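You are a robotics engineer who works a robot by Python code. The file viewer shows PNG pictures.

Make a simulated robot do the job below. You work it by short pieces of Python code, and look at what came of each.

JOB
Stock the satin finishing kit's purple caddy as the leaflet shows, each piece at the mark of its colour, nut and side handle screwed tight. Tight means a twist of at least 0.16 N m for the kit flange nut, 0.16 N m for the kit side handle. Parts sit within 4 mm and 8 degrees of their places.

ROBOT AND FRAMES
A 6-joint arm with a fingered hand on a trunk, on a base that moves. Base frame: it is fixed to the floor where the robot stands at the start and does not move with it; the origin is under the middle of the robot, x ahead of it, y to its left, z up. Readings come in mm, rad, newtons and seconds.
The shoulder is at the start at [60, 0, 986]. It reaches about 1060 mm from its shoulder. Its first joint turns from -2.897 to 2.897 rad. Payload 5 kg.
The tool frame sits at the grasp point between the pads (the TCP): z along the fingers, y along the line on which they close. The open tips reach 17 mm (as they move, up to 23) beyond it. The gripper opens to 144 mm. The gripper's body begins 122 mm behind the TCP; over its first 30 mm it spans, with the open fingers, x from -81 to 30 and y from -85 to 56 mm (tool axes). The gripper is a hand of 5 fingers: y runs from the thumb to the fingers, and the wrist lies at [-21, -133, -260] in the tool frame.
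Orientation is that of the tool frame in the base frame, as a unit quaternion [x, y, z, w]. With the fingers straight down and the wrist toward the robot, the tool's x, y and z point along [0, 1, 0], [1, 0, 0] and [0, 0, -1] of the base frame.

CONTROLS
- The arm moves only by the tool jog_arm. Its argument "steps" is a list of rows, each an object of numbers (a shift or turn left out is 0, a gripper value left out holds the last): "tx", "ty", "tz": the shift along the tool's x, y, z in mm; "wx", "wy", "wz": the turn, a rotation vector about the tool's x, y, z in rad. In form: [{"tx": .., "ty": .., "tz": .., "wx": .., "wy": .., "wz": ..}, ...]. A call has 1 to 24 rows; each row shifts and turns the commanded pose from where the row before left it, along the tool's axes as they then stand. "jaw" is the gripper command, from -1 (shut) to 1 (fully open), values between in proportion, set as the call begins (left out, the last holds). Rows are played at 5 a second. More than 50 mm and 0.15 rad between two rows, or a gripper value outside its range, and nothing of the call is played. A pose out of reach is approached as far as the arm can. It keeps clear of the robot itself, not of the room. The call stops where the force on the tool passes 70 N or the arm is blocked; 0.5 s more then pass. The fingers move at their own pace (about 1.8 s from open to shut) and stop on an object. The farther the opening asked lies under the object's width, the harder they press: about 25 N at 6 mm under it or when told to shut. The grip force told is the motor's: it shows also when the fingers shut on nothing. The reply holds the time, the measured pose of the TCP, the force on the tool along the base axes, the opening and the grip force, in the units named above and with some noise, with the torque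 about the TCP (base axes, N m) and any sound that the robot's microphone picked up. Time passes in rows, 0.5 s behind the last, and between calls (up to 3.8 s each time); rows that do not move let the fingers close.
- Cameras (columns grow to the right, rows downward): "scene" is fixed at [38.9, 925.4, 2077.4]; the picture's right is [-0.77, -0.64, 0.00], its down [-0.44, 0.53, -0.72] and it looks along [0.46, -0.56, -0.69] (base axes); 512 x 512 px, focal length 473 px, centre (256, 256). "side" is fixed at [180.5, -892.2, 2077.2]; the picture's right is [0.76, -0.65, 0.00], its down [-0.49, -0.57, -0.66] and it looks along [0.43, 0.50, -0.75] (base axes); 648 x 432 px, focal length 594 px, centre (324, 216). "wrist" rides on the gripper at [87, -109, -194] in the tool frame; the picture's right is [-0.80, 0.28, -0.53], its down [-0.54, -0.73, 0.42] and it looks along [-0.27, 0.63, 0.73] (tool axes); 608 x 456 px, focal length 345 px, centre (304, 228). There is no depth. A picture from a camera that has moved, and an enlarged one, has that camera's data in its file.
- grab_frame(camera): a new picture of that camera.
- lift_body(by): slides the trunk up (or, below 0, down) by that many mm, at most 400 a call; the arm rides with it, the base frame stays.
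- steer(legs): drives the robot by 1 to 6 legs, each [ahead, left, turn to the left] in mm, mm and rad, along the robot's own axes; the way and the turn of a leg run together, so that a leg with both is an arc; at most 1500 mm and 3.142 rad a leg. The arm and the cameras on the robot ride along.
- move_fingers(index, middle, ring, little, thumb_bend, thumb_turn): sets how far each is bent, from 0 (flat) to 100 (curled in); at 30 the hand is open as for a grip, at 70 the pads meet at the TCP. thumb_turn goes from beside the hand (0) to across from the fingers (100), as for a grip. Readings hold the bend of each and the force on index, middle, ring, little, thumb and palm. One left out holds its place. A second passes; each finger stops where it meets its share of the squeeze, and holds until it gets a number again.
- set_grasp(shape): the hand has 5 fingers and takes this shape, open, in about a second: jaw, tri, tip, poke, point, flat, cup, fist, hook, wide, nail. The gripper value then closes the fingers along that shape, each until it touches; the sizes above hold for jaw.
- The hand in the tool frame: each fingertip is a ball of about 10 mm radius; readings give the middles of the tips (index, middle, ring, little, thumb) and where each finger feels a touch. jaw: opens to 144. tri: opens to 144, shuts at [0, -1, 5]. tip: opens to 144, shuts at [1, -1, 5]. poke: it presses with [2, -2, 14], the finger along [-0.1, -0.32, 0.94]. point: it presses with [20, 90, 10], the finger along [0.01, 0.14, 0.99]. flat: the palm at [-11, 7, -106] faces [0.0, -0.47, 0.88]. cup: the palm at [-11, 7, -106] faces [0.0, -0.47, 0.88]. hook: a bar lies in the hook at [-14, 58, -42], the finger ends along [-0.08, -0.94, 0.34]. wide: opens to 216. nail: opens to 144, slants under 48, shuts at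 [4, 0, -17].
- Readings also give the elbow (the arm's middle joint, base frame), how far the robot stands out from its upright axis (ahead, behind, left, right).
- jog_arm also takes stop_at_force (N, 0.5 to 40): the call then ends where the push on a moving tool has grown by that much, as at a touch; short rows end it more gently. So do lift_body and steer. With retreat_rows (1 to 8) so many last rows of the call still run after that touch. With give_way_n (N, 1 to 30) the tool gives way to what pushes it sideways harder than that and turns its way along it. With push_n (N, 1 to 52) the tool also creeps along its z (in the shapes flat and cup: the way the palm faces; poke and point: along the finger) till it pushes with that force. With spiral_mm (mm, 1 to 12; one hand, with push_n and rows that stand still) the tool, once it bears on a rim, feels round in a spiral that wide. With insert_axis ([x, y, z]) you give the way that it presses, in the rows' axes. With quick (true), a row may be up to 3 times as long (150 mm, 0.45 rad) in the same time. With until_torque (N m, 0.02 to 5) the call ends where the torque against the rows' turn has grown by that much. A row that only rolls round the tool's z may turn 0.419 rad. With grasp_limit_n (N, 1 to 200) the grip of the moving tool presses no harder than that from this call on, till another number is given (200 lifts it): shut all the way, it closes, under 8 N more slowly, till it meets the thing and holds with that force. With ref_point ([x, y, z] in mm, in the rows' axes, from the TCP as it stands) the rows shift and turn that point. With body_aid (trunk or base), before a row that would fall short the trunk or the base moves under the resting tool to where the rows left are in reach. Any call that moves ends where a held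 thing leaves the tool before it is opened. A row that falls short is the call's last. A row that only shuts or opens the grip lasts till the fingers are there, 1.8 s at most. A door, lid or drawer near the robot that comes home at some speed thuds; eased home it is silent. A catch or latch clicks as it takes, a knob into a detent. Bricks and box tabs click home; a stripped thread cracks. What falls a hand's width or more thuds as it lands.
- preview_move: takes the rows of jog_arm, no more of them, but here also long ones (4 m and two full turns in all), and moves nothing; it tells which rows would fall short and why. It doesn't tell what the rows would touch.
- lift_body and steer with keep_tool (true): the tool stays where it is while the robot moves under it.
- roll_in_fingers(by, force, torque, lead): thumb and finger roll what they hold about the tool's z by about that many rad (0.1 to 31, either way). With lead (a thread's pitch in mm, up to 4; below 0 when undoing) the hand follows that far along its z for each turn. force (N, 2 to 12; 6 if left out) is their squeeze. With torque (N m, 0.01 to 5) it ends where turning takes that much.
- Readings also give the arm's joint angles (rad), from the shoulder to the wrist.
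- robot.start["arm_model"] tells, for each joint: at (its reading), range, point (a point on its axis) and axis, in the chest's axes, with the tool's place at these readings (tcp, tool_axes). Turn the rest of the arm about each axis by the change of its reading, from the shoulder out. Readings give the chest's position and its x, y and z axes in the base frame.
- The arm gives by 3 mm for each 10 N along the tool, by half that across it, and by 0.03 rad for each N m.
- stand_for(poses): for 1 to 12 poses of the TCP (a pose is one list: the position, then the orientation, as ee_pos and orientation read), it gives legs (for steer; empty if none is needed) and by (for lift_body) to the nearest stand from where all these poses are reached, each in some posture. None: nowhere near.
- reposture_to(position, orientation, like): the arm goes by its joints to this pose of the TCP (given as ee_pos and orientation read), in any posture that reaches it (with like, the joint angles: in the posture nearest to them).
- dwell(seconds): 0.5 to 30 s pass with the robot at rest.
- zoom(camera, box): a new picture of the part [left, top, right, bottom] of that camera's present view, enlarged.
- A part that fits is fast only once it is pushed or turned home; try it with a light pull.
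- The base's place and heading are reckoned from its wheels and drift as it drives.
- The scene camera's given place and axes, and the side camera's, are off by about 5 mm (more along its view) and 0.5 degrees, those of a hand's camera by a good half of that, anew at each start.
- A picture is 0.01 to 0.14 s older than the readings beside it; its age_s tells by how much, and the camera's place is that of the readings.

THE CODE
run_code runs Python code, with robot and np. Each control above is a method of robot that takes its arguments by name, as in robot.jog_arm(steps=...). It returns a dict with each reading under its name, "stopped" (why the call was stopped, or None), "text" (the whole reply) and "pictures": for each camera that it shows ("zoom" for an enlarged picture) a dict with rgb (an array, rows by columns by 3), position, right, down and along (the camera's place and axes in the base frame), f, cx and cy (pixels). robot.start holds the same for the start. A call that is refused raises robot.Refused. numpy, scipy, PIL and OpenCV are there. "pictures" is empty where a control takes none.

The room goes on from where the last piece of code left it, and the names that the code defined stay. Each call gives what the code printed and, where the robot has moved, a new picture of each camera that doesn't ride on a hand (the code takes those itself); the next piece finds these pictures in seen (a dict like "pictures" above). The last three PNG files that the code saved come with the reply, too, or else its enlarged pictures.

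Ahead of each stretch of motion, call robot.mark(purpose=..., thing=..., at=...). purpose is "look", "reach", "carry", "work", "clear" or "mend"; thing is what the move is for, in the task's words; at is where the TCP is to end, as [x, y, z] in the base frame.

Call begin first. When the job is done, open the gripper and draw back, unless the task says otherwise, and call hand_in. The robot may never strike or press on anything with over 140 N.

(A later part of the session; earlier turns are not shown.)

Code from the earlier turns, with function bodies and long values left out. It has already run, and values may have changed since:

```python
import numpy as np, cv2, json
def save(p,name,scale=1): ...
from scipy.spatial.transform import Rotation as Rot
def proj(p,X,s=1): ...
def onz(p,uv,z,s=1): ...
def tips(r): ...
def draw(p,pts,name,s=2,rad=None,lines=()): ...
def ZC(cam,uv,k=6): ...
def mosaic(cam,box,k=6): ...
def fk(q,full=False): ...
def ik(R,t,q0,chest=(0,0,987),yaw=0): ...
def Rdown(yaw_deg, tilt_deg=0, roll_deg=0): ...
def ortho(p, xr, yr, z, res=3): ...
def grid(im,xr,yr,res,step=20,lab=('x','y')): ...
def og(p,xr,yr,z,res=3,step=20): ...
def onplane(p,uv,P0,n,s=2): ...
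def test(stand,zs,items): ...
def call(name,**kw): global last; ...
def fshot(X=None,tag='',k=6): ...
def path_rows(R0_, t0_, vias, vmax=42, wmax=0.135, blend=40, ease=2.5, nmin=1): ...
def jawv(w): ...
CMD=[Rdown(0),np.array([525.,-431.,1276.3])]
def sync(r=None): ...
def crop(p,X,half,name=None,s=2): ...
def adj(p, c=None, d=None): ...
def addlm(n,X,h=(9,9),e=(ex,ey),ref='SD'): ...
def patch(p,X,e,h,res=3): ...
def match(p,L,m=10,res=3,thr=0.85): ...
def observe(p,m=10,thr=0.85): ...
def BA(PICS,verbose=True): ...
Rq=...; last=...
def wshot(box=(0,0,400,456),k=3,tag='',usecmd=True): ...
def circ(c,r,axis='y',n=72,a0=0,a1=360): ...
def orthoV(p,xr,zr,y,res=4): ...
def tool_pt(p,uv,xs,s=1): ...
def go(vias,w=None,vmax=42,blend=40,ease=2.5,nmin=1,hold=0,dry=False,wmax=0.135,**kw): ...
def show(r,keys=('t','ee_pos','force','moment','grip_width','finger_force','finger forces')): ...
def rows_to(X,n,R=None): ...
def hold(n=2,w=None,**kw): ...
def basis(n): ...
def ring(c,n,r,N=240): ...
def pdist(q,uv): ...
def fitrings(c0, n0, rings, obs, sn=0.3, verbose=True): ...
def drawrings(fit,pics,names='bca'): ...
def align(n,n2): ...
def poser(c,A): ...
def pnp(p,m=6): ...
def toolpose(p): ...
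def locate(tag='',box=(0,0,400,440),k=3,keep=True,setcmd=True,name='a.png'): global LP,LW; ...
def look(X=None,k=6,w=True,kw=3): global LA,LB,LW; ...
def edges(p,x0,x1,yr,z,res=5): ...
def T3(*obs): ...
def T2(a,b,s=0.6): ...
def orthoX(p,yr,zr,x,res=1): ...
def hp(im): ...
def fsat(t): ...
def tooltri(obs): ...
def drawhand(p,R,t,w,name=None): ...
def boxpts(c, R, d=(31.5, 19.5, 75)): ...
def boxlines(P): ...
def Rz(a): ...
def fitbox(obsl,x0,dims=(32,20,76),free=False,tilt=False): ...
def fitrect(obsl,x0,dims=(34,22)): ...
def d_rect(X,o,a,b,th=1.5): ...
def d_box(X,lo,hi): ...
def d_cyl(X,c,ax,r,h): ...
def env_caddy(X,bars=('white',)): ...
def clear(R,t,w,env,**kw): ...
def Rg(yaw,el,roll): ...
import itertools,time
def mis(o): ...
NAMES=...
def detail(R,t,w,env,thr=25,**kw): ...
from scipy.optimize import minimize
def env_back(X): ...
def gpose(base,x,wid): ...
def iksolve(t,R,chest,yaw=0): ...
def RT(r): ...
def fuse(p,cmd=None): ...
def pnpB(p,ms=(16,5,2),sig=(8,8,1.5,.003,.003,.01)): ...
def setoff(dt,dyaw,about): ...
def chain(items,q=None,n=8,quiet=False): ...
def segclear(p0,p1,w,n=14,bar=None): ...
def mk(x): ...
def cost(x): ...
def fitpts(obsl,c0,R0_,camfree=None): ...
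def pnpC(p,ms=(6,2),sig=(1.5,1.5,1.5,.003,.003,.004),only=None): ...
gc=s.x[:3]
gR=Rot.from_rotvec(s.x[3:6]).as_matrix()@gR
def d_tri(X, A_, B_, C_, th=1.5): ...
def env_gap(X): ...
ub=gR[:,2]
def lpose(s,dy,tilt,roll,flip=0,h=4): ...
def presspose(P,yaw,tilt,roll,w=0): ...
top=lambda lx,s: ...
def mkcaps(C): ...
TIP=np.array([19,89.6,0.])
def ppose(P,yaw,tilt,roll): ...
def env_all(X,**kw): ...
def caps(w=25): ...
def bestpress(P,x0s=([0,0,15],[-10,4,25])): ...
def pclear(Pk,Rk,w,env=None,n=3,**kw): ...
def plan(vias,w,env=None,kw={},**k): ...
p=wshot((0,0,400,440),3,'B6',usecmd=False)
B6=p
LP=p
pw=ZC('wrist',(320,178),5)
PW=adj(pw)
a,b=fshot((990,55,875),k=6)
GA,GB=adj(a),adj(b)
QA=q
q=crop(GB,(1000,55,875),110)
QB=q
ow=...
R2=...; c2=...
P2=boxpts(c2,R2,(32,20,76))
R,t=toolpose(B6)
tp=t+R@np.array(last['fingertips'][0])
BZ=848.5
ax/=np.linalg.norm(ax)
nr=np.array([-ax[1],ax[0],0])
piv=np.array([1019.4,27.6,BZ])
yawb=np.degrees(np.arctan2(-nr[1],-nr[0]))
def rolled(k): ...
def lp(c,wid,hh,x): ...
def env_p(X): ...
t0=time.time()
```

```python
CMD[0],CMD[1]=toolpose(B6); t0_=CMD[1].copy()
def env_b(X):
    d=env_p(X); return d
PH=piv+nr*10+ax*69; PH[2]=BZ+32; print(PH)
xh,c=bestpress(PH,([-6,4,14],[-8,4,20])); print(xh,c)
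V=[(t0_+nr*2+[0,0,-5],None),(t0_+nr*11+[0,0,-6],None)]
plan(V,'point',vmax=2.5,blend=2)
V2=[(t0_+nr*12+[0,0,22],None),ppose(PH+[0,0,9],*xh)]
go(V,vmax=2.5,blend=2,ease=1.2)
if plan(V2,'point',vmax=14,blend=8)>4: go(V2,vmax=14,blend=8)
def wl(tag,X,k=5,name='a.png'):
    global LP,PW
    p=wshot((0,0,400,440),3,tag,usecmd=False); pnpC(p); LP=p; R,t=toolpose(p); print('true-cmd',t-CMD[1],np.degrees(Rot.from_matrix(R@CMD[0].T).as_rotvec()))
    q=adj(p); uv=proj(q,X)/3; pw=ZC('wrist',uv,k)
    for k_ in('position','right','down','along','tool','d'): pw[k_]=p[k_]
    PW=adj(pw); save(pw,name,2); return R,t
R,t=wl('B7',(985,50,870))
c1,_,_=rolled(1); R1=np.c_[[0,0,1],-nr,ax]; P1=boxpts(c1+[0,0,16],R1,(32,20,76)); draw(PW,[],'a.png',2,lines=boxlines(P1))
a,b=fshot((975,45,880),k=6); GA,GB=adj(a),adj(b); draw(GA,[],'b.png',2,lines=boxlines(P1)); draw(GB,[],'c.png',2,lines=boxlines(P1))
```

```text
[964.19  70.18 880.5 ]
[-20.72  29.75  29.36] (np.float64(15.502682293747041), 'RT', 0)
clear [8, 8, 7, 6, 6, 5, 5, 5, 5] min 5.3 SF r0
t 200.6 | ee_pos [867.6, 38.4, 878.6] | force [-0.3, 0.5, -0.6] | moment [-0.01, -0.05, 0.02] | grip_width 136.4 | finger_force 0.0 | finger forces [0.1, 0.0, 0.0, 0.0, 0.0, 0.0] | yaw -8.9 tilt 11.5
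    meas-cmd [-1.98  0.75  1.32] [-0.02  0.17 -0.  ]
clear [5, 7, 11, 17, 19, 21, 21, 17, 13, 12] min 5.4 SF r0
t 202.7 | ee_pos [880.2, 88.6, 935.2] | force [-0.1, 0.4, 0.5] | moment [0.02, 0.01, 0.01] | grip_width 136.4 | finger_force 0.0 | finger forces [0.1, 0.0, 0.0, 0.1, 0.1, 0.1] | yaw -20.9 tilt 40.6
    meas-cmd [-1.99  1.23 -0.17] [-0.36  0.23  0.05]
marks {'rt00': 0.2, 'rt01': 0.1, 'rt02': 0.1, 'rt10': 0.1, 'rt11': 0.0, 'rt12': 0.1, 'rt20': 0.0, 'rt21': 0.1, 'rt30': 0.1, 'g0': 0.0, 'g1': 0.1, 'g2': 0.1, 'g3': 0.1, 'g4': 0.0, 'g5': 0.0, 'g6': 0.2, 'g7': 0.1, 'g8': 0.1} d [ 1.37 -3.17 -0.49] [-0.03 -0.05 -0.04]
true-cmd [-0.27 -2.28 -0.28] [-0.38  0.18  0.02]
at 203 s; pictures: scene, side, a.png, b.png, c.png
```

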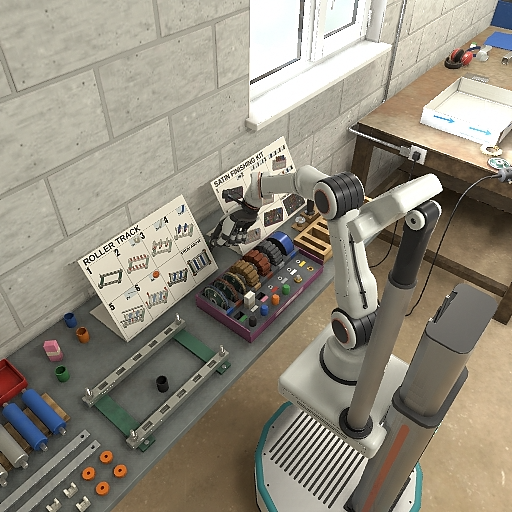

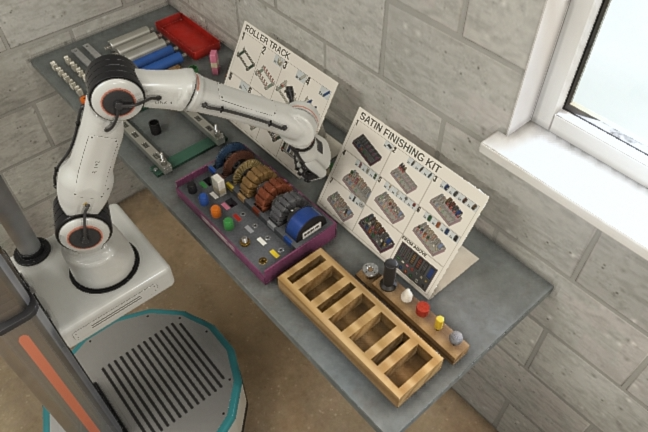

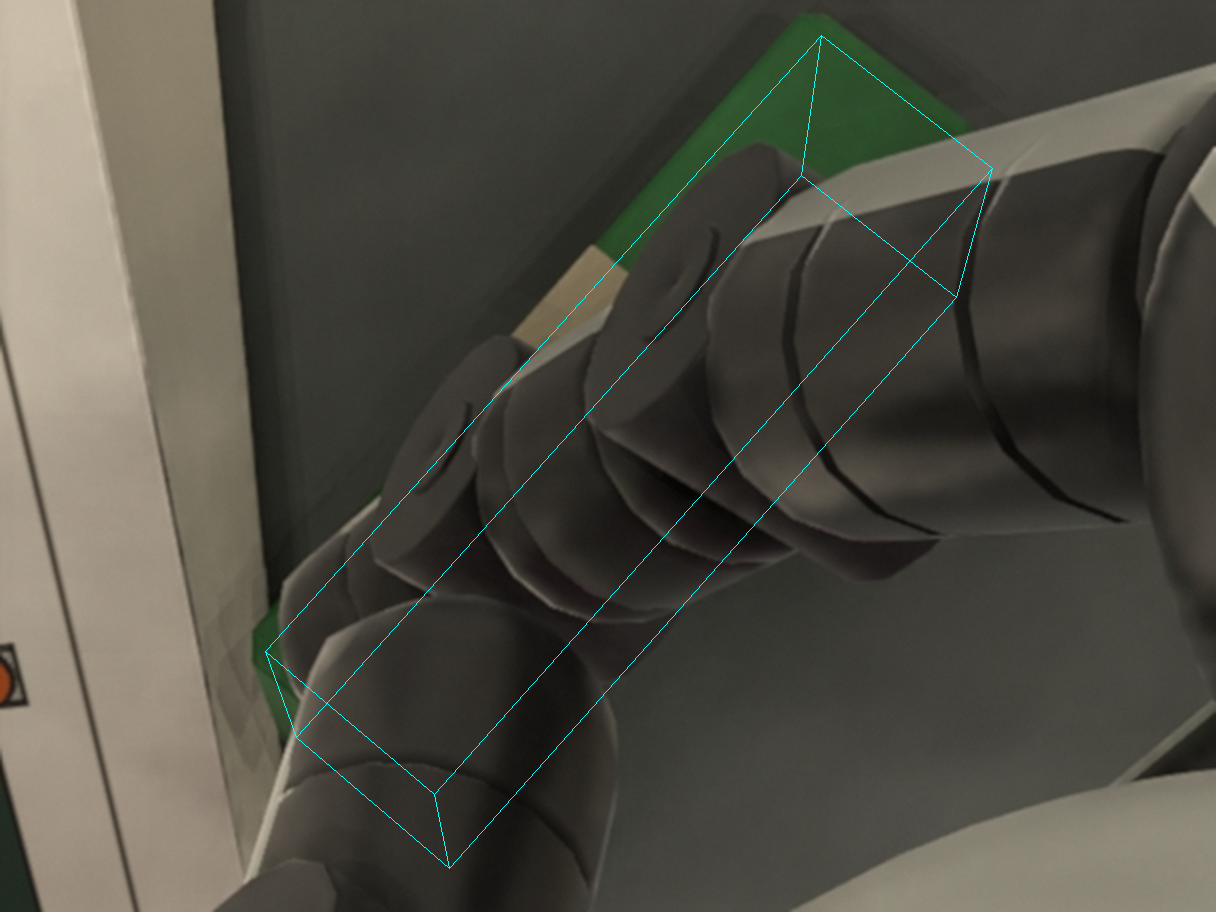

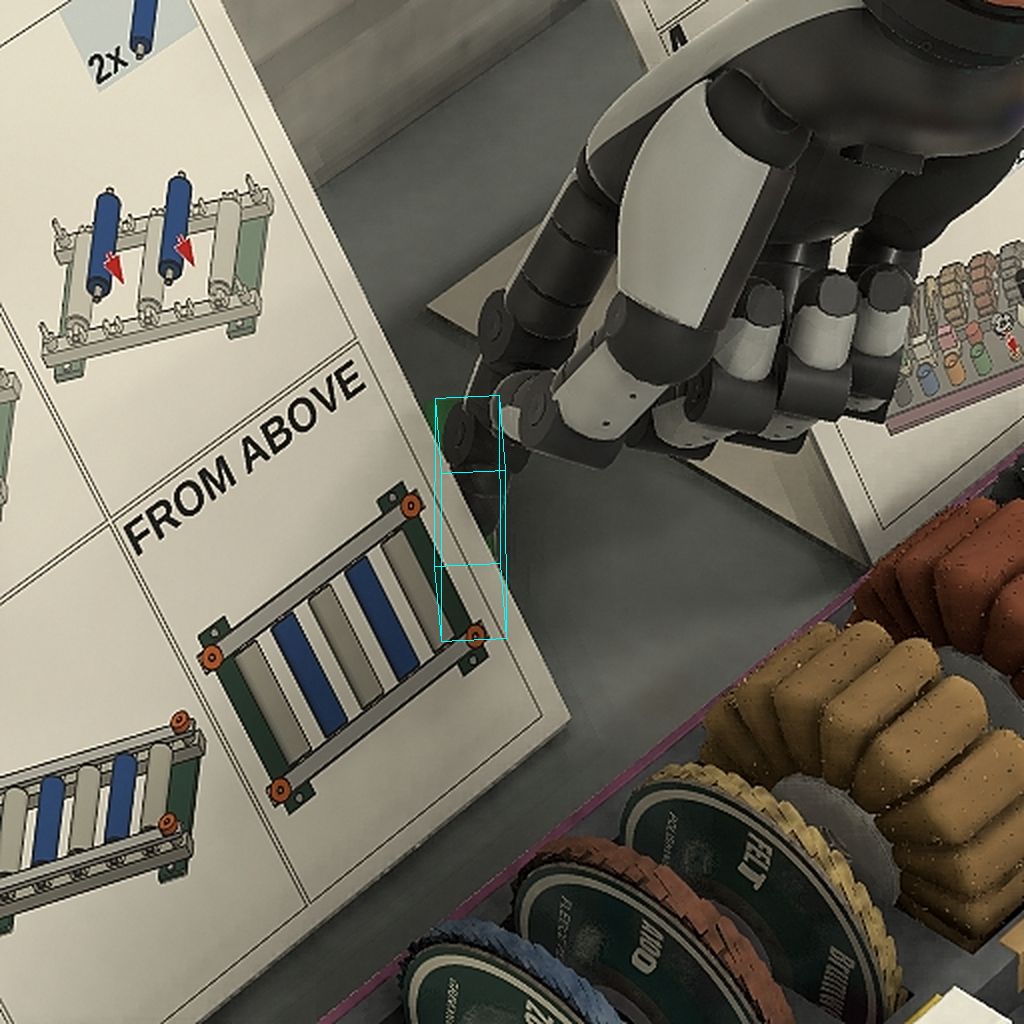

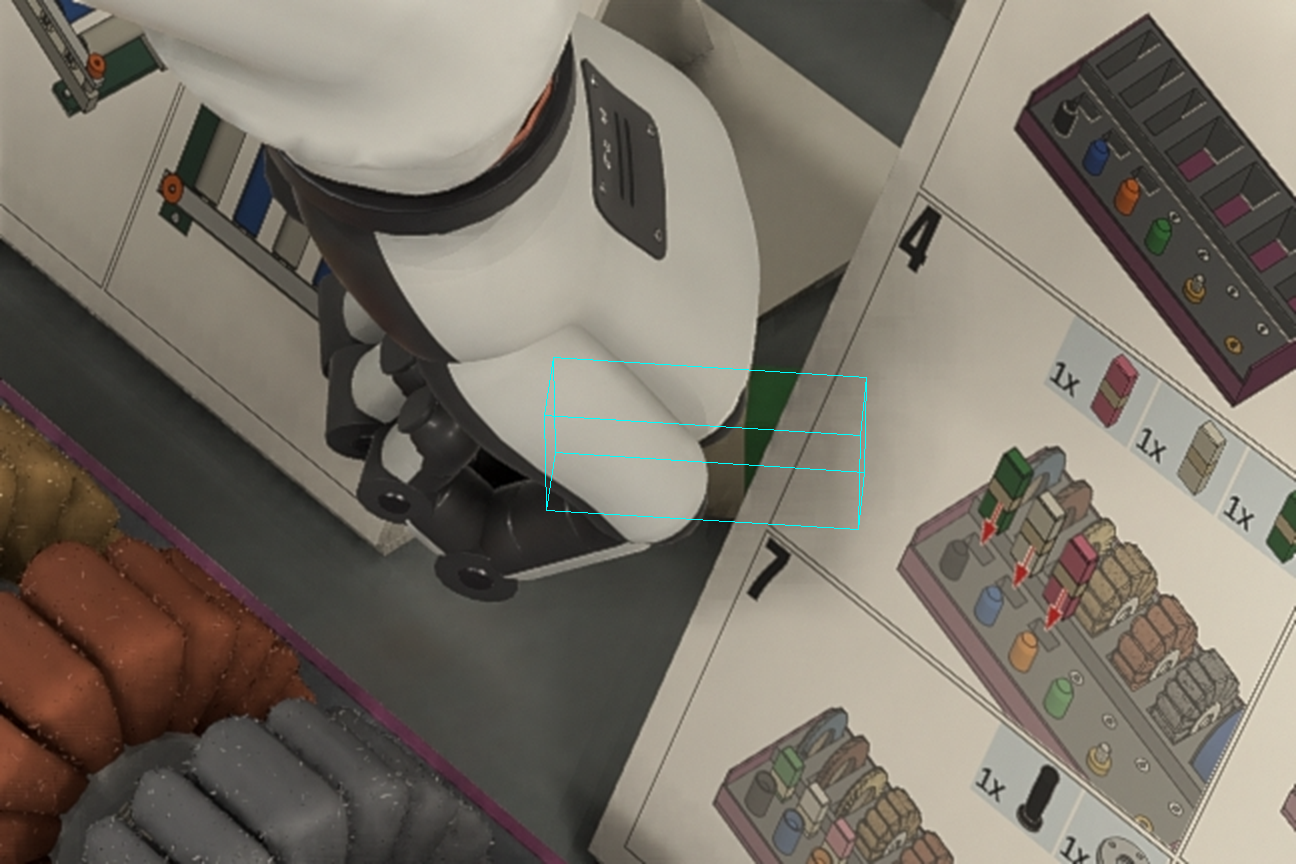

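```python
def lp2(T,al,wid,hh,x):
    # T: top end centre on the bench, al: azimuth of the bar's axis (bottom->top)
    e,dy,tilt,roll=x; a_=np.array([np.cos(np.radians(al)),np.sin(np.radians(al)),0]); R=Rdown(al-90+dy,tilt,roll); dz=(wid/2+8)*abs(np.sin(np.radians(tilt)))
    return np.array([T[0],T[1],BZ])-a_*e+[0,0,hh-6-dz]-R@np.array([0,0,4.5]),R
def bestpinch(T,al,wid=32,hh=20,rmax=-30,emax=22,n=2):
    bb=None
    for k in range(n):
        def f(x):
            t_,R_=lp2(T,al,wid,hh,x); return -clear(R_,t_,wid+12,env_p)[0]+2*(max(x[3]-rmax,0)+max(x[0]-emax,0)+max(8-x[0],0)+max(abs(x[1])-12,0)+max(abs(x[2])-(6 if hh==20 else 15),0))
        x0=np.array([12,0,0,rmax-2.]); s=minimize(f,x0,method='Nelder-Mead',options=dict(initial_simplex=x0+np.random.randn(5,4)*4,maxfev=160))
        if bb is None or s.fun<bb.fun: bb=s
    t_,R_=lp2(T,al,wid,hh,bb.x); c=clear(R_,t_,wid+12,env_p); return bb.x,c
t0=time.time()
for al in(135,150,165,180):
    print('al',al)
    for x_ in(895,910,925):
        row=[]
        for y_ in(15,28,40,52):
            xx,c=bestpinch((x_,y_),al,n=1); row.append('%d:%.0f %s/%s r%.0f'%(y_,c[0],c[1],NAMES[c[2]],xx[3]))
        print('   x',x_,row)
print(time.time()-t0)
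for s_,z in((70,870),(70,864),(62,866)):
    Pq=piv+ax*s_-nr*15; Pq[2]=z-9.5; print(Pq.round(),bestpress(Pq,([-21,30,30],[-15,20,35])))
for s_ in(68,55,45):
    Pq=piv+ax*s_+nr*5; Pq[2]=861-9.5; print('flat',Pq.round(),bestpress(Pq,([-21,30,30],[-15,20,35])))
```

```text
al 135
   x 895 ['15:-6 re/th2 r-30', '28:-3 back/th1 r-30', '40:-5 re/th2 r-30', '52:-9 RT/idx1 r-30']
   x 910 ['15:3 back/th1 r-30', '28:-0 RT/idx1 r-32', '40:-3 RT/idx1 r-30', '52:-11 RT/idx1 r-35']
   x 925 ['15:3 RT/idx2 r-30', '28:0 RT/idx2 r-30', '40:-11 RT/idx1 r-36', '52:-11 RT/idx1 r-35']
al 150
   x 895 ['15:-5 SF/th0 r-30', '28:1 re/th2 r-30', '40:-7 re/th2 r-30', '52:-8 re/th2 r-30']
   x 910 ['15:1 SF/th0 r-30', '28:3 SF/th0 r-32', '40:-4 RT/idx1 r-30', '52:-10 RT/idx1 r-30']
   x 925 ['15:1 RT/idx1 r-30', '28:-1 RT/idx1 r-30', '40:-11 RT/idx1 r-40', '52:-11 RT/idx1 r-30']
al 165
   x 895 ['15:-3 SF/th0 r-30', '28:4 re/th2 r-30', '40:5 RT/idx0 r-30', '52:-1 re/th2 r-30']
   x 910 ['15:-0 SF/th0 r-31', '28:4 SF/th0 r-30', '40:-0 RT/idx0 r-35', '52:-7 RT/idx0 r-34']
   x 925 ['15:-1 SF/th0 r-33', '28:0 RT/idx1 r-38', '40:-7 RT/idx1 r-30', '52:-10 RT/idx1 r-31']
al 180
   x 895 ['15:-6 SF/th0 r-38', '28:6 re/th2 r-30', '40:6 back/idx2 r-30', '52:3 ta/palmI r-30']
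   x 910 ['15:-7 SF/th1 r-38', '28:4 SF/th0 r-33', '40:4 SF/th1 r-31', '52:-8 RT/idx0 r-35']
   x 925 ['15:-11 SF/th1 r-30', '28:-0 SF/th1 r-36', '40:-4 RT/idx0 r-39', '52:-8 RT/idx0 r-30']
18.117573976516724
[981.  88. 860.] (array([-16.22,  19.45,  48.03]), (np.float64(-3.8706568198928046), 'RT', 3))
[981.  88. 854.] (array([-11.49,  -5.59,  23.53]), (np.float64(-7.257052900682574), 'RT', 3))
[987.  83. 856.] (array([-19.89,  19.11,  46.47]), (np.float64(-4.7593053647901975), 'RT', 3))
flat [968.  73. 852.] (array([-25.88,  35.47,  35.52]), (np.float64(3.8367061952208132), 'SF', 10))
flat [978.  64. 852.] (array([-29.28,  29.65,  33.01]), (np.float64(4.246953103169123), 'RT', 3))
flat [984.  56. 852.] (array([-32.2 ,  25.38,  33.22]), (np.float64(3.1804804764929138), 'RT', 3))
at 203 s; pictures: none, as the robot has not moved
```

```python
CMD[0],CMD[1]=toolpose(LP)
def bestpress2(P,x0,tmax=14):
    def f(x): t_,R_=ppose(P,*x); return -min(clear(R_,t_,'point',env_all)[0],12)+0.001*((x-x0)**2).sum()+max(x[1]-tmax,0)
    s=minimize(f,x0,method='Nelder-Mead',options=dict(initial_simplex=np.array(x0)+np.random.randn(4,3)*5,maxfev=250))
    t_,R_=ppose(P,*s.x); return s.x,clear(R_,t_,'point',env_all)
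def pt(n,s,h): q=piv+nr*n+ax*s; q[2]=BZ+h; return q
xa,c=bestpress2(pt(9,66,32),np.array([-18,24,25.]),26); print(xa,c)
xb,c=bestpress2(pt(42,62,20),np.array([-8,12,8.]),16); print(xb,c)
V=[ppose(pt(9,66,34),*xa),ppose(pt(9,66,26),*xa)]
plan(V,'point',vmax=3,blend=1,wmax=0.05)
r=go(V,vmax=3,blend=1,wmax=0.05,stop_at_force=1.5)
tp=CMD[1]+CMD[0]@TIP; print('tip',tp,r['finger forces'],r['touch'])
if r['stopped'] and tp[2]>886:
    h=tp[2]-9.5-BZ
    V=[ppose(pt(42,62,h),*xb)]
    if plan(V,'point',vmax=4,wmax=0.04)>4:
        r=go(V,vmax=4,wmax=0.04,push_n=1.5,ease=1.5); print('tip',tips(r)[0],r['touch'])
R,t=wl('B8',(970,35,865),4)
c_,_,_=rolled(2); Rq=np.c_[nr,[0,0,1],ax]; Pq=boxpts(c_+[0,0,10]-nr*2,Rq,(32,20,76)); draw(PW,[],'a.png',2,lines=boxlines(Pq))
a,b=fshot((960,35,880),k=6); GA,GB=adj(a),adj(b); draw(GA,[],'b.png',2,lines=boxlines(Pq)); draw(GB,[],'c.png',2,lines=boxlines(Pq))
```

```text
[-18.  24.  25.] (np.float64(14.491819506166994), 'RT', 3)
[-8. 12.  8.] (np.float64(12.867031589911605), 'gr', 15)
clear [13, 14, 14, 15, 16, 16, 15, 14, 13, 12, 12] min 12.1 RT th0
t 204.7 | ee_pos [880.0, 87.6, 923.5] | force [-0.4, -0.3, 0.4] | moment [-0.01, 0.0, -0.01] | grip_width 136.4 | finger_force 0.1 | finger forces [0.0, 0.0, 0.1, 0.0, 0.1, 0.0] | yaw -18.2 tilt 35.0
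    stopped in row 7: the force on the tool changed by as much as was asked; the commanded pose now lies on the row's line, as far along as the tool got
    cmd [880.8   79.5  925.18]
Traceback (most recent call last):
  File "code120", line 12, in <module>
    tp=CMD[1]+CMD[0]@TIP; print('tip',tp,r['finger forces'],r['touch'])
                                                            ~^^^^^^^^^
KeyError: 'touch'
at 205 s; pictures: scene, side
```

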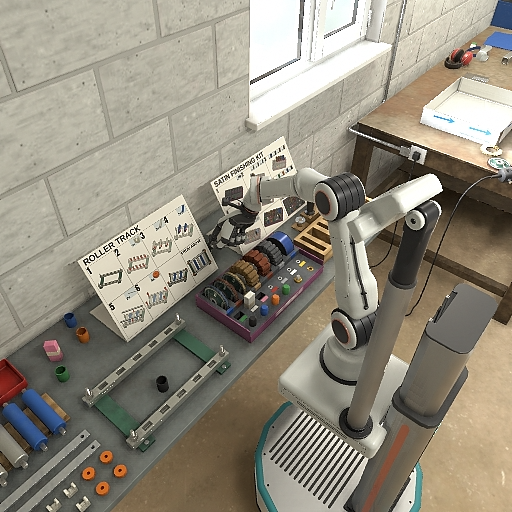

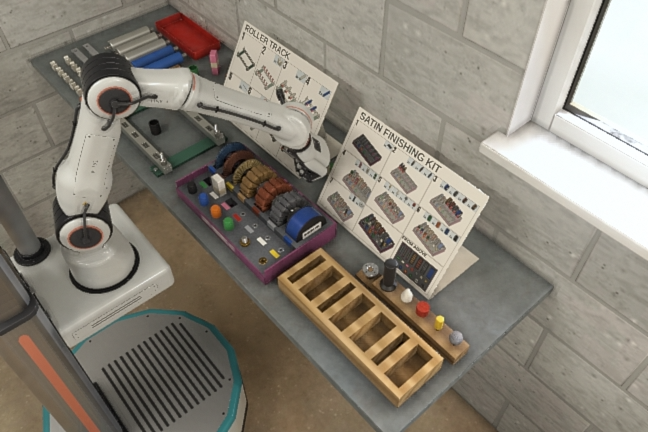

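```python
R,t=wl('B8',(975,50,875),4); print('tip',t+R@np.array(last['fingertips'][0]), pt(9,66,32+9.5))
draw(PW,[t+R@np.array(last['fingertips'][0])],'a.png',2,rad=10,lines=boxlines(P1))
a,b=fshot((960,35,880),k=6); GA,GB=adj(a),adj(b); draw(GA,[],'b.png',2,lines=boxlines(P1)); draw(GB,[],'c.png',2,lines=boxlines(P1))
```

```text
marks {'rt00': 0.2, 'rt01': 0.0, 'rt02': 0.1, 'rt10': 0.1, 'rt11': 0.0, 'rt20': 0.0, 'rt21': 0.1, 'g0': 0.0, 'g1': 0.0, 'g2': 0.1, 'g3': 0.1, 'g5': 0.0, 'g6': 0.2, 'g7': 0.1, 'g8': 0.1} d [ 1.53 -2.58 -0.13] [-0.1  -0.06 -0.02]
true-cmd [ 1.25  1.72 -1.87] [-0.79 -0.99  0.85]
tip [966.88  71.91 894.54] [967.    68.73 890.  ]
at 205 s; pictures: a.png, b.png, c.png
```

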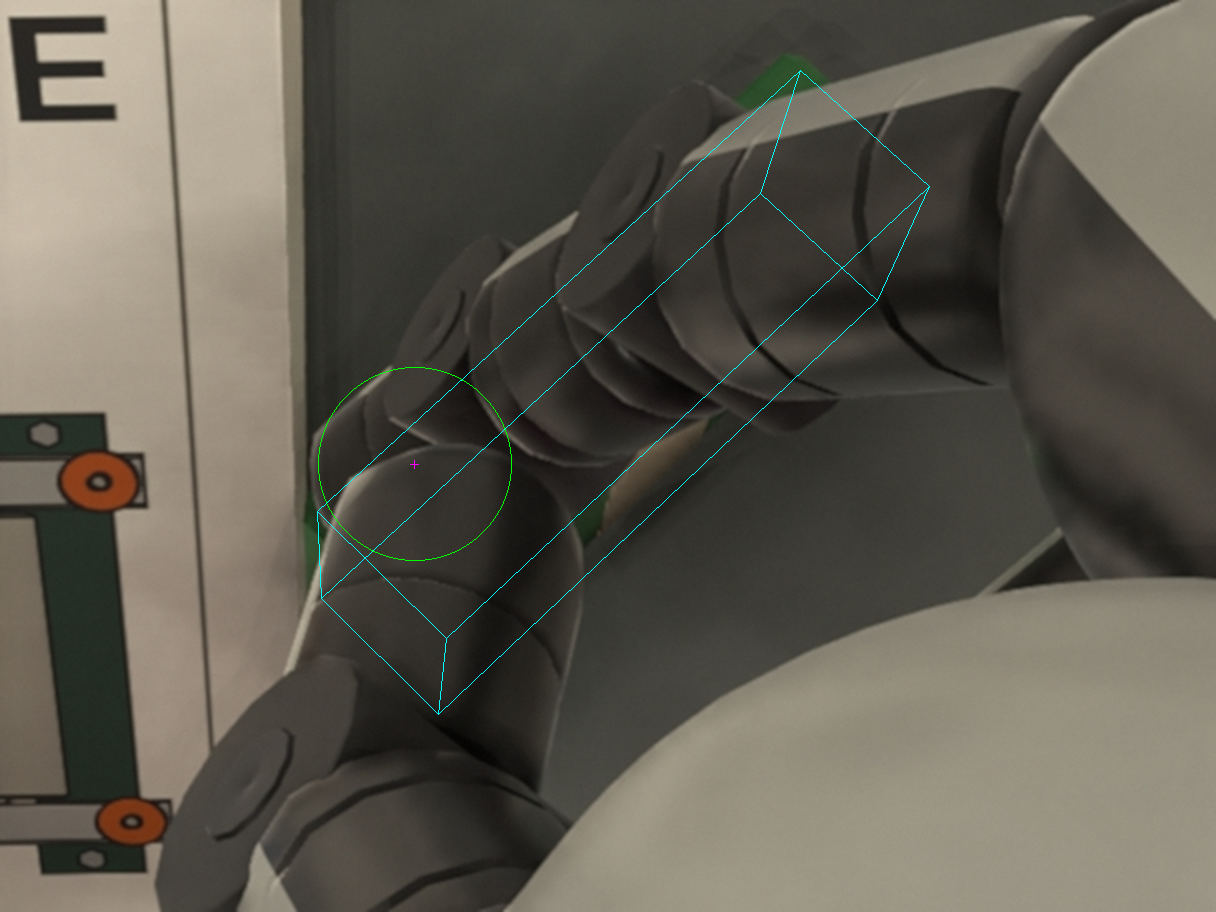

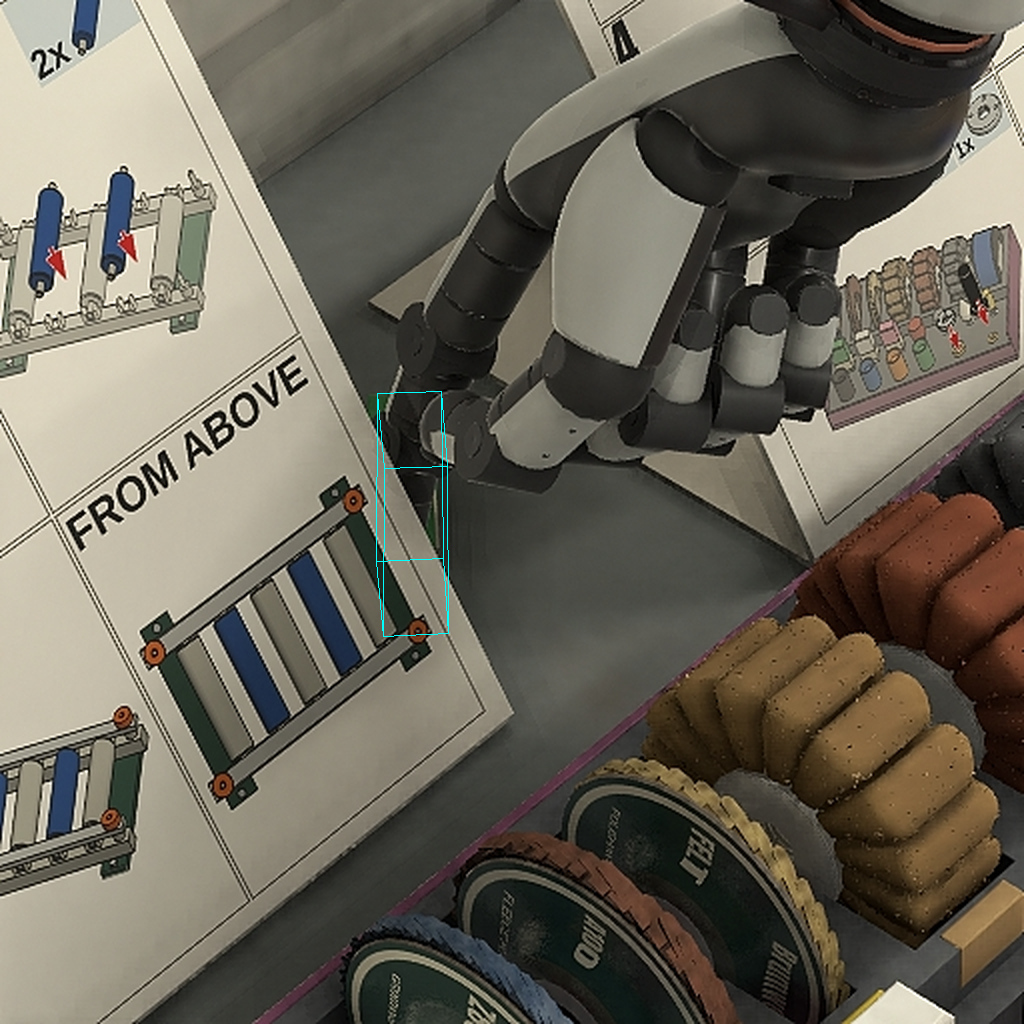

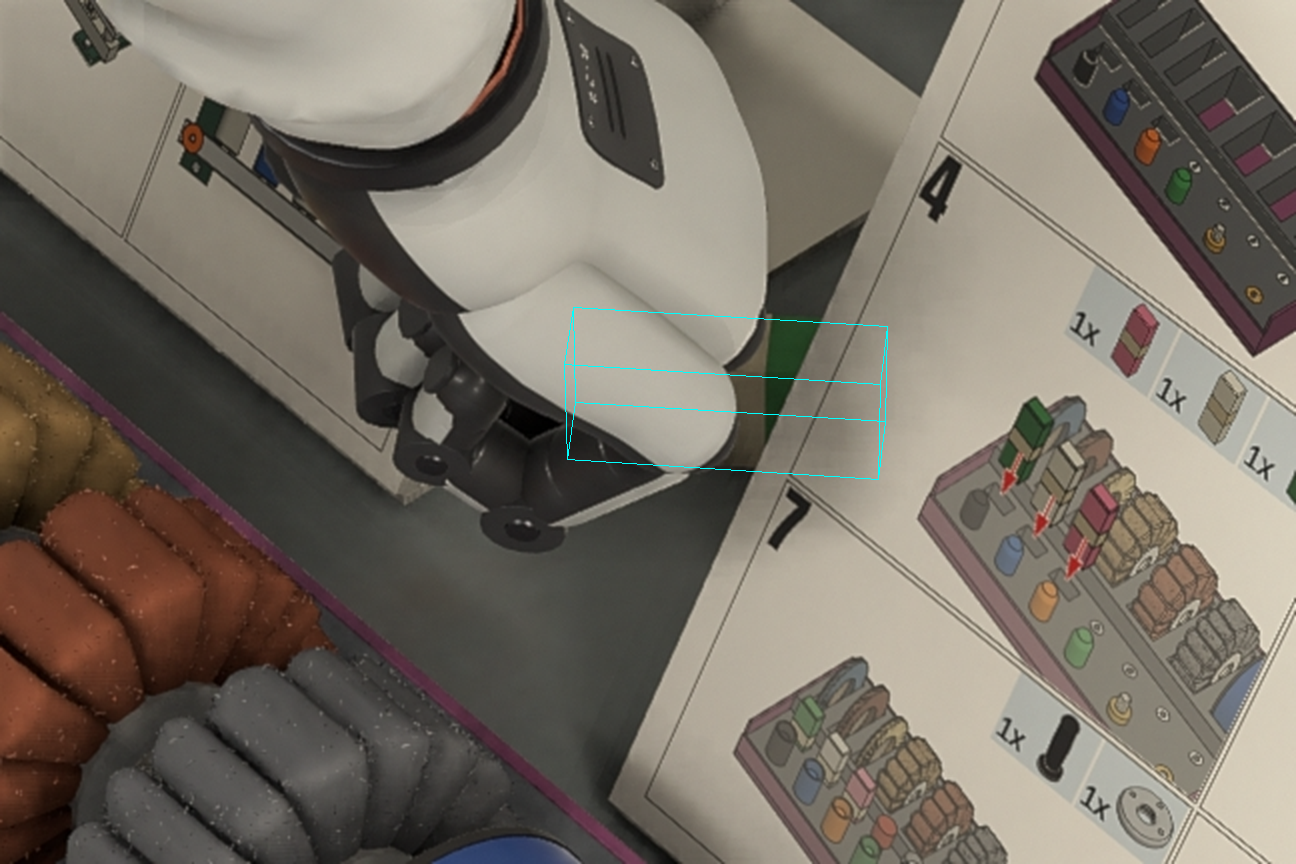

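```python
CMD[0],CMD[1]=toolpose(LP); piv=piv-nr*2
h=894.5-9.5-BZ
V=[ppose(pt(41,62,h-3),*xb)]
plan([ppose(pt(25,64,32),*((xa+xb)/2)),ppose(pt(41,62,20),*xb)],'point',vmax=4,wmax=0.04)
rows,Pk,Rk=path_rows(CMD[0],CMD[1],V,4,0.04,0,2)
r=call('jog_arm',steps=[{'tx':0}]*2+rows,push_n=1.5); sync(); print('tip',tips(r)[0],r.get('touch'))
R,t=wl('B9',(970,35,865),4); tp=t+R@np.array(last['fingertips'][0]); print(tp,(tp-piv)@nr,(tp-piv)@ax)
c_,_,_=rolled(2); Rq=np.c_[nr,[0,0,1],ax]; Pq=boxpts(c_+[0,0,10],Rq,(32,20,76)); draw(PW,[],'a.png',2,lines=boxlines(Pq))
a,b=fshot((960,35,880),k=6); GA,GB=adj(a),adj(b); draw(GA,[],'b.png',2,lines=boxlines(Pq)); draw(GB,[],'c.png',2,lines=boxlines(Pq))
```

```text
clear [14, 15, 16, 17, 17, 18, 19, 20, 21, 21, 21, 21, 20, 19, 17, 16, 15, 15] min 14.1 RT th0
t 208.5 | ee_pos [857.7, 45.4, 903.8] | force [0.0, 0.7, 0.3] | moment [0.02, 0.01, 0.01] | grip_width 0.0 | finger_force 0.1 | finger forces [0.0, 0.1, 0.0, 0.0, 0.1, 0.0] | yaw -7.7 tilt 14.2
tip [945.98  49.71 888.4 ] None
marks {'rt00': 0.2, 'rt01': 0.0, 'rt10': 0.2, 'rt11': 0.1, 'g6': 0.2, 'g7': 0.1} d [ 1.01 -1.59 -1.17] [ 0.   -0.05 -0.15]
true-cmd [ 1.65 -0.79 -1.73] [-0.03 -0.14 -0.13]
[947.68  48.71 886.88] 38.80096093737226 65.07889857172634
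at 208 s; pictures: scene, side, a.png, b.png, c.png
```

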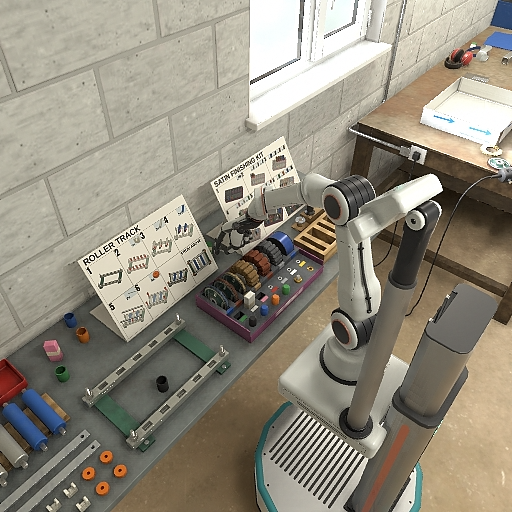

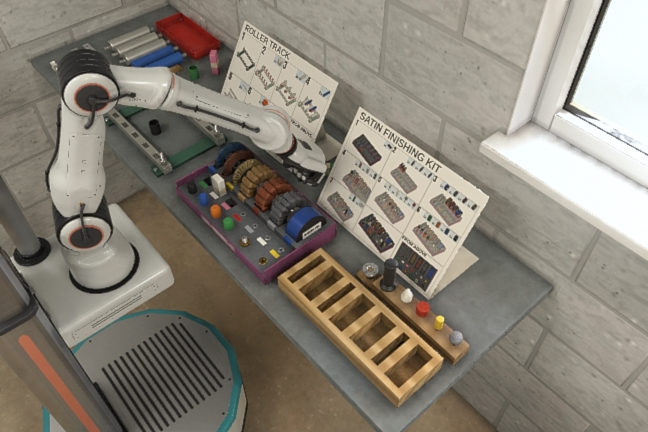

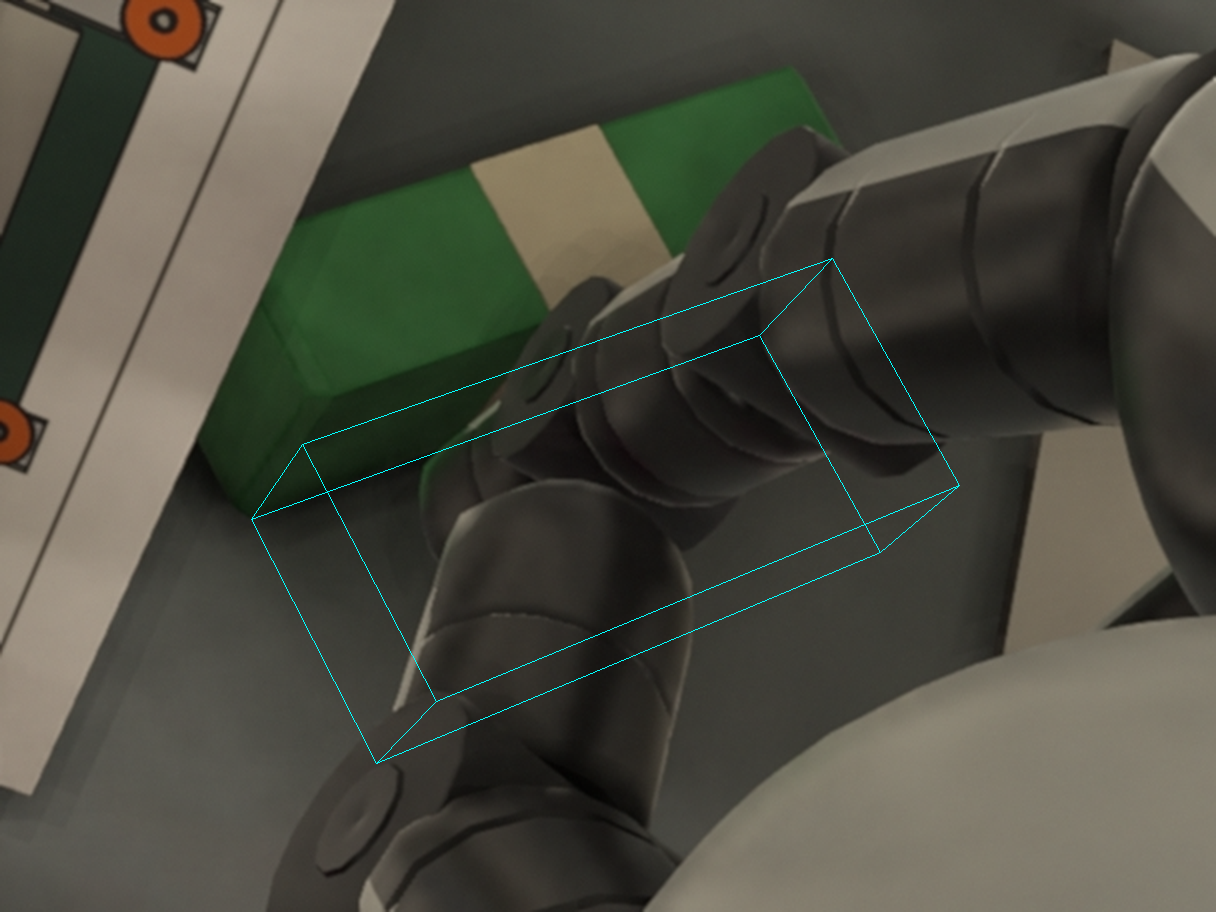

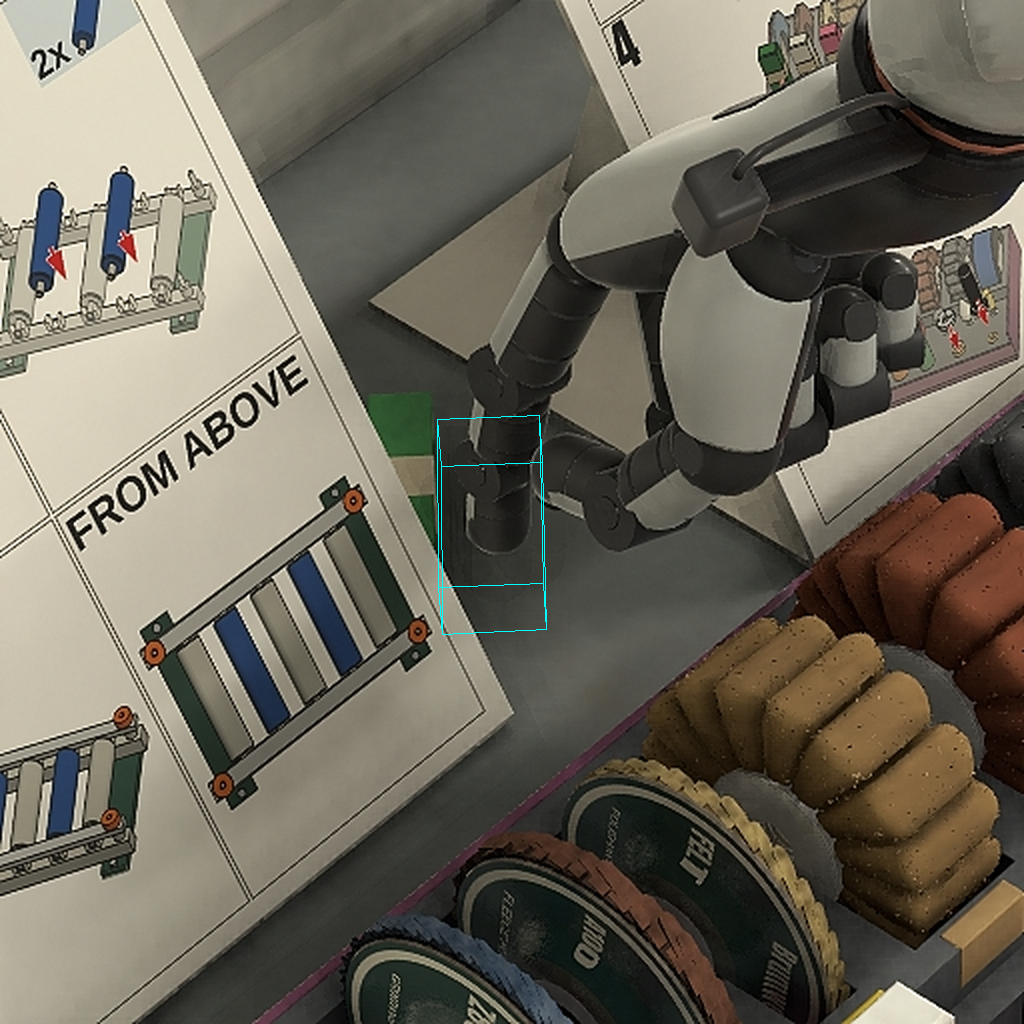

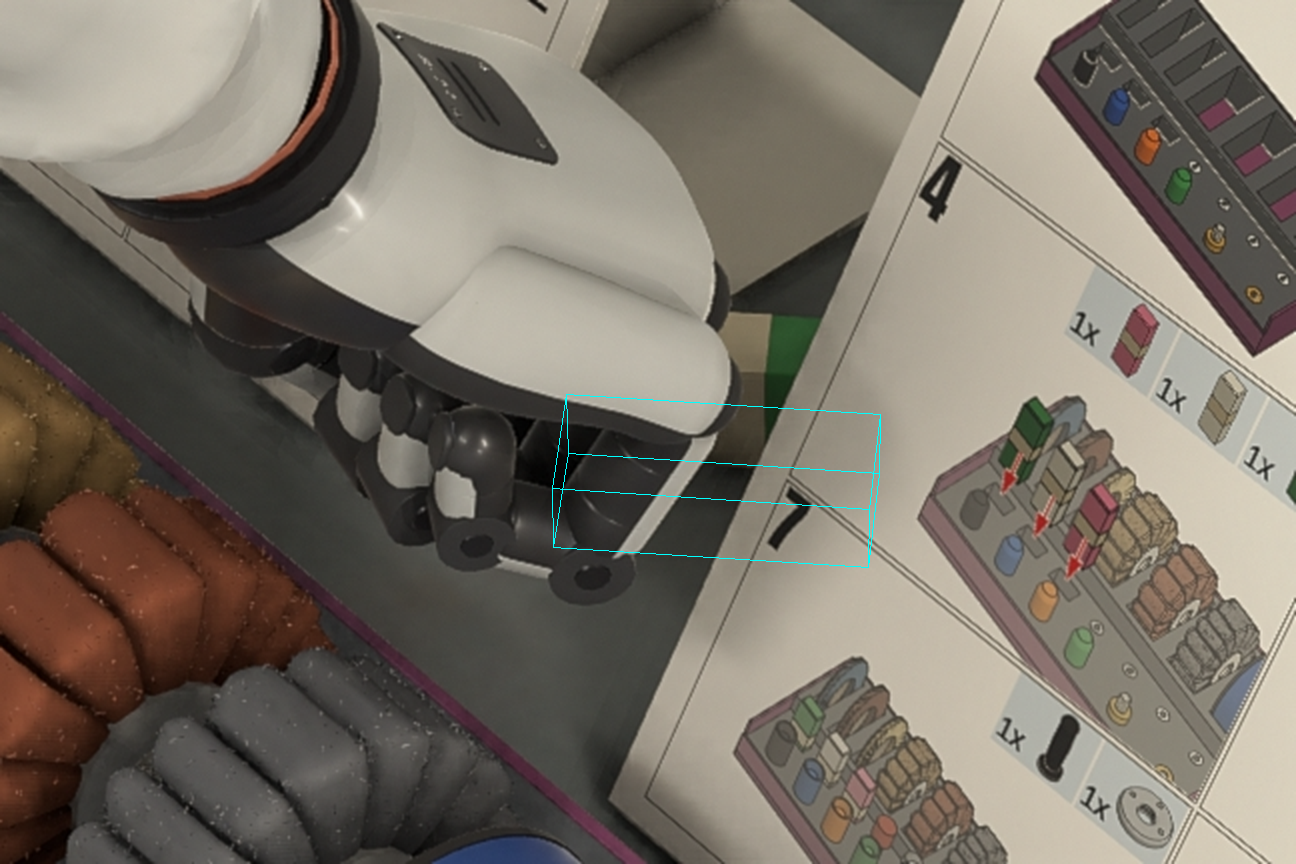

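```python
CMD[0],CMD[1]=toolpose(LP)
# local: x up(+16), y far(+10), z along
ow=[((16,10,0),(793,66)),((16,10,29.8),(598,125)),((16,10,47.7),(470,166)),((16,-10,76),(331,396)),((-16,-10,76),(252,517))]
oa=[((16,10,0),(369,395)),((16,-10,0),(431,393)),((16,-10,29.8),(433,456)),((16,-10,47.7),(433,494))]
ob_=[((16,10,29.8),(772,314)),((16,-10,29.8),(765,373))]
c1,R1=fitpts([(PW,2,ow),(GA,2,oa),(GB,2,ob_)],piv+nr*10+[0,0,16],np.c_[[0,0,1],-nr,ax])
P1=boxpts(c1,R1,(32,20,76)); print(P1.round(1))
ax=R1[:,2].copy(); ax[2]=0; ax/=np.linalg.norm(ax); nr=np.array([-ax[1],ax[0],0]); BZ=c1[2]-16+0.0; piv=c1-nr*10; piv[2]=BZ; yawb=np.degrees(np.arctan2(-nr[1],-nr[0])); print(piv,ax,yawb)
for s_ in(72,66,58):
  for hz,n_ in((36,-11.5),(38,-10)):
    Pq=pt(n_,s_,hz-9.5); print(s_,hz,Pq.round(),bestpress(Pq,([-15,18,28],[-8,5,22])))
```

```text
[1015.4   21.9  862.9] [[0.003, 0.002, 1.0], [0.715, 0.699, -0.003], [-0.699, 0.715, 0.0]] res [ 0.3 -0.3 -0.1  0.  -0.  -0.2  0.8 -0.5  0.3 -0.2 -0.3  0.1  0.3 -0.2 -0.1  0.2  0.1  0.7 -0.4  0.4 -0.4  0.1]
[[1008.2   14.9  846.9]
 [1008.3   14.9  878.9]
 [1022.6   28.9  878.8]
 [1022.5   28.8  846.8]
 [ 955.1   69.2  846.9]
 [ 955.2   69.3  878.9]
 [ 969.5   83.3  878.9]
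 [ 969.4   83.2  846.9]]
[1022.53   28.87  846.86] [-0.7   0.72  0.  ] 44.331939097456214
72 36 [980.  88. 873.] (array([-9.78, -3.39, 28.  ]), (np.float64(2.814605223895647), 'RT', 3))
72 38 [979.  87. 875.] (array([-7.19, -1.34, 29.21]), (np.float64(4.507731429149562), 'RT', 3))
66 36 [985.  84. 873.] (array([-11.98,   4.38,  38.17]), (np.float64(0.5550786498734013), 'RT', 3))
66 38 [984.  83. 875.] (array([-12.41,   4.79,  38.13]), (np.float64(2.554697858433734), 'RT', 3))
58 36 [990.  78. 873.] (array([-28.77,  43.99,  61.66]), (np.float64(4.247199929490602), 'SF', 16))
58 38 [989.  77. 875.] (array([-29.14,  42.62,  60.6 ]), (np.float64(6.025917329411669), 'RT', 3))
at 208 s; pictures: none, as the robot has not moved
```

```python
xa,c=bestpress2(pt(10,64,32),np.array([-8,8,14.]),10); print(xa,c,bestpress2(pt(38,62,20),xa,10))
V=[ppose(pt(30,64,38),*xa),ppose(pt(11,64,37),*xa)]
if plan(V,'point',vmax=12,blend=6)>4:
    go(V,vmax=12,blend=6)
    r=go([ppose(pt(10,64,27),*xa)],vmax=3,stop_at_force=2.5)
    tp=CMD[1]+CMD[0]@TIP; print('tip',tp,r['finger forces'],r.get('touch'))
    if r['stopped']:
        V=[(CMD[1]+nr*26,None)]
        plan([(CMD[1]+nr*26+[0,0,-10],None)],'point',vmax=3)
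        rows,Pk,Rk=path_rows(CMD[0],CMD[1],[(V[0][0],CMD[0])],3,0.04,0,2)
        r=call('jog_arm',steps=[{'tx':0}]*2+rows,push_n=3); sync(); print('tip',tips(r)[0],r.get('touch'))
R,t=wl('B10',(970,35,865),4); tp=t+R@np.array(last['fingertips'][0]); print(tp,(tp-piv)@nr,(tp-piv)@ax)
c_,_,_=rolled(2); Rq=np.c_[nr,[0,0,1],ax]; Pq=boxpts(c_+[0,0,10],Rq,(32,20,76)); draw(PW,[],'a.png',2,lines=boxlines(Pq))
a,b=fshot((960,35,880),k=6); GA,GB=adj(a),adj(b); draw(GA,[],'b.png',2,lines=boxlines(Pq)); draw(GB,[],'c.png',2,lines=boxlines(Pq))
```

```text
[-8.  8. 14.] (np.float64(12.817031403968524), 'RT', 1) (array([-6.45,  9.92, 12.98]), (np.float64(12.000000860126391), 'gr', 15))
clear [19, 18, 19, 15, 13] min 12.6 RT idx1
t 209.5 | ee_pos [877.1, 66.1, 901.4] | force [-0.2, -0.7, 0.1] | moment [0.04, 0.0, 0.02] | grip_width 0.0 | finger_force 0.1 | finger forces [0.0, 0.0, 0.0, 0.0, 0.0, 0.1] | yaw -8.1 tilt 15.8
    meas-cmd [-2.73  1.45  0.12] [-0.48  0.39  0.01]
t 211.0 | ee_pos [878.1, 65.3, 899.7] | force [0.0, -0.2, 1.4] | moment [-0.04, -0.06, -0.01] | grip_width 0.0 | finger_force 0.0 | finger forces [0.7, 0.1, 0.1, 0.0, 0.0, 0.0] | yaw -8.0 tilt 15.6
    touch: [[15.3, 98.1, 8.3], -, -, -, -] / stopped in row 5: the force on the tool changed by as much as was asked; the commanded pose now lies on the row's line, as far along as the tool got
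    cmd [879.01  61.27 899.48]
tip [970.07  67.09 891.56] [0.7, 0.1, 0.1, 0.0, 0.0, 0.0] [[15.3, 98.1, 8.3], None, None, None, None]
clear [13, 13, 14, 16, 17, 18, 18, 17, 14, 12, 10, 9, 8] min 7.9 gr l2
t 213.9 | ee_pos [860.2, 49.3, 897.0] | force [-0.3, -0.1, 1.8] | moment [0.04, -0.24, -0.01] | grip_width 0.0 | finger_force 0.0 | finger forces [2.4, 0.1, 0.1, 0.1, 0.1, 0.1] | yaw -8.1 tilt 15.7
    touch: [[24.9, 97.4, 8.8], -, -, -, -]
tip [948.84  51.83 889.25] [[24.9, 97.4, 8.8], None, None, None, None]
marks {'rt00': 0.2, 'rt01': 0.0, 'rt10': 0.2, 'rt11': 0.1, 'g6': 0.2, 'g7': 0.1} d [ 1.03 -1.34 -1.01] [ 0.02 -0.04 -0.12]
true-cmd [ 1.27 -1.25 -0.72] [-0.07 -0.09 -0.04]
[950.13  50.51 888.66] 36.664880312687835 66.07753694543902
at 214 s; pictures: scene, side, a.png, b.png, c.png
```

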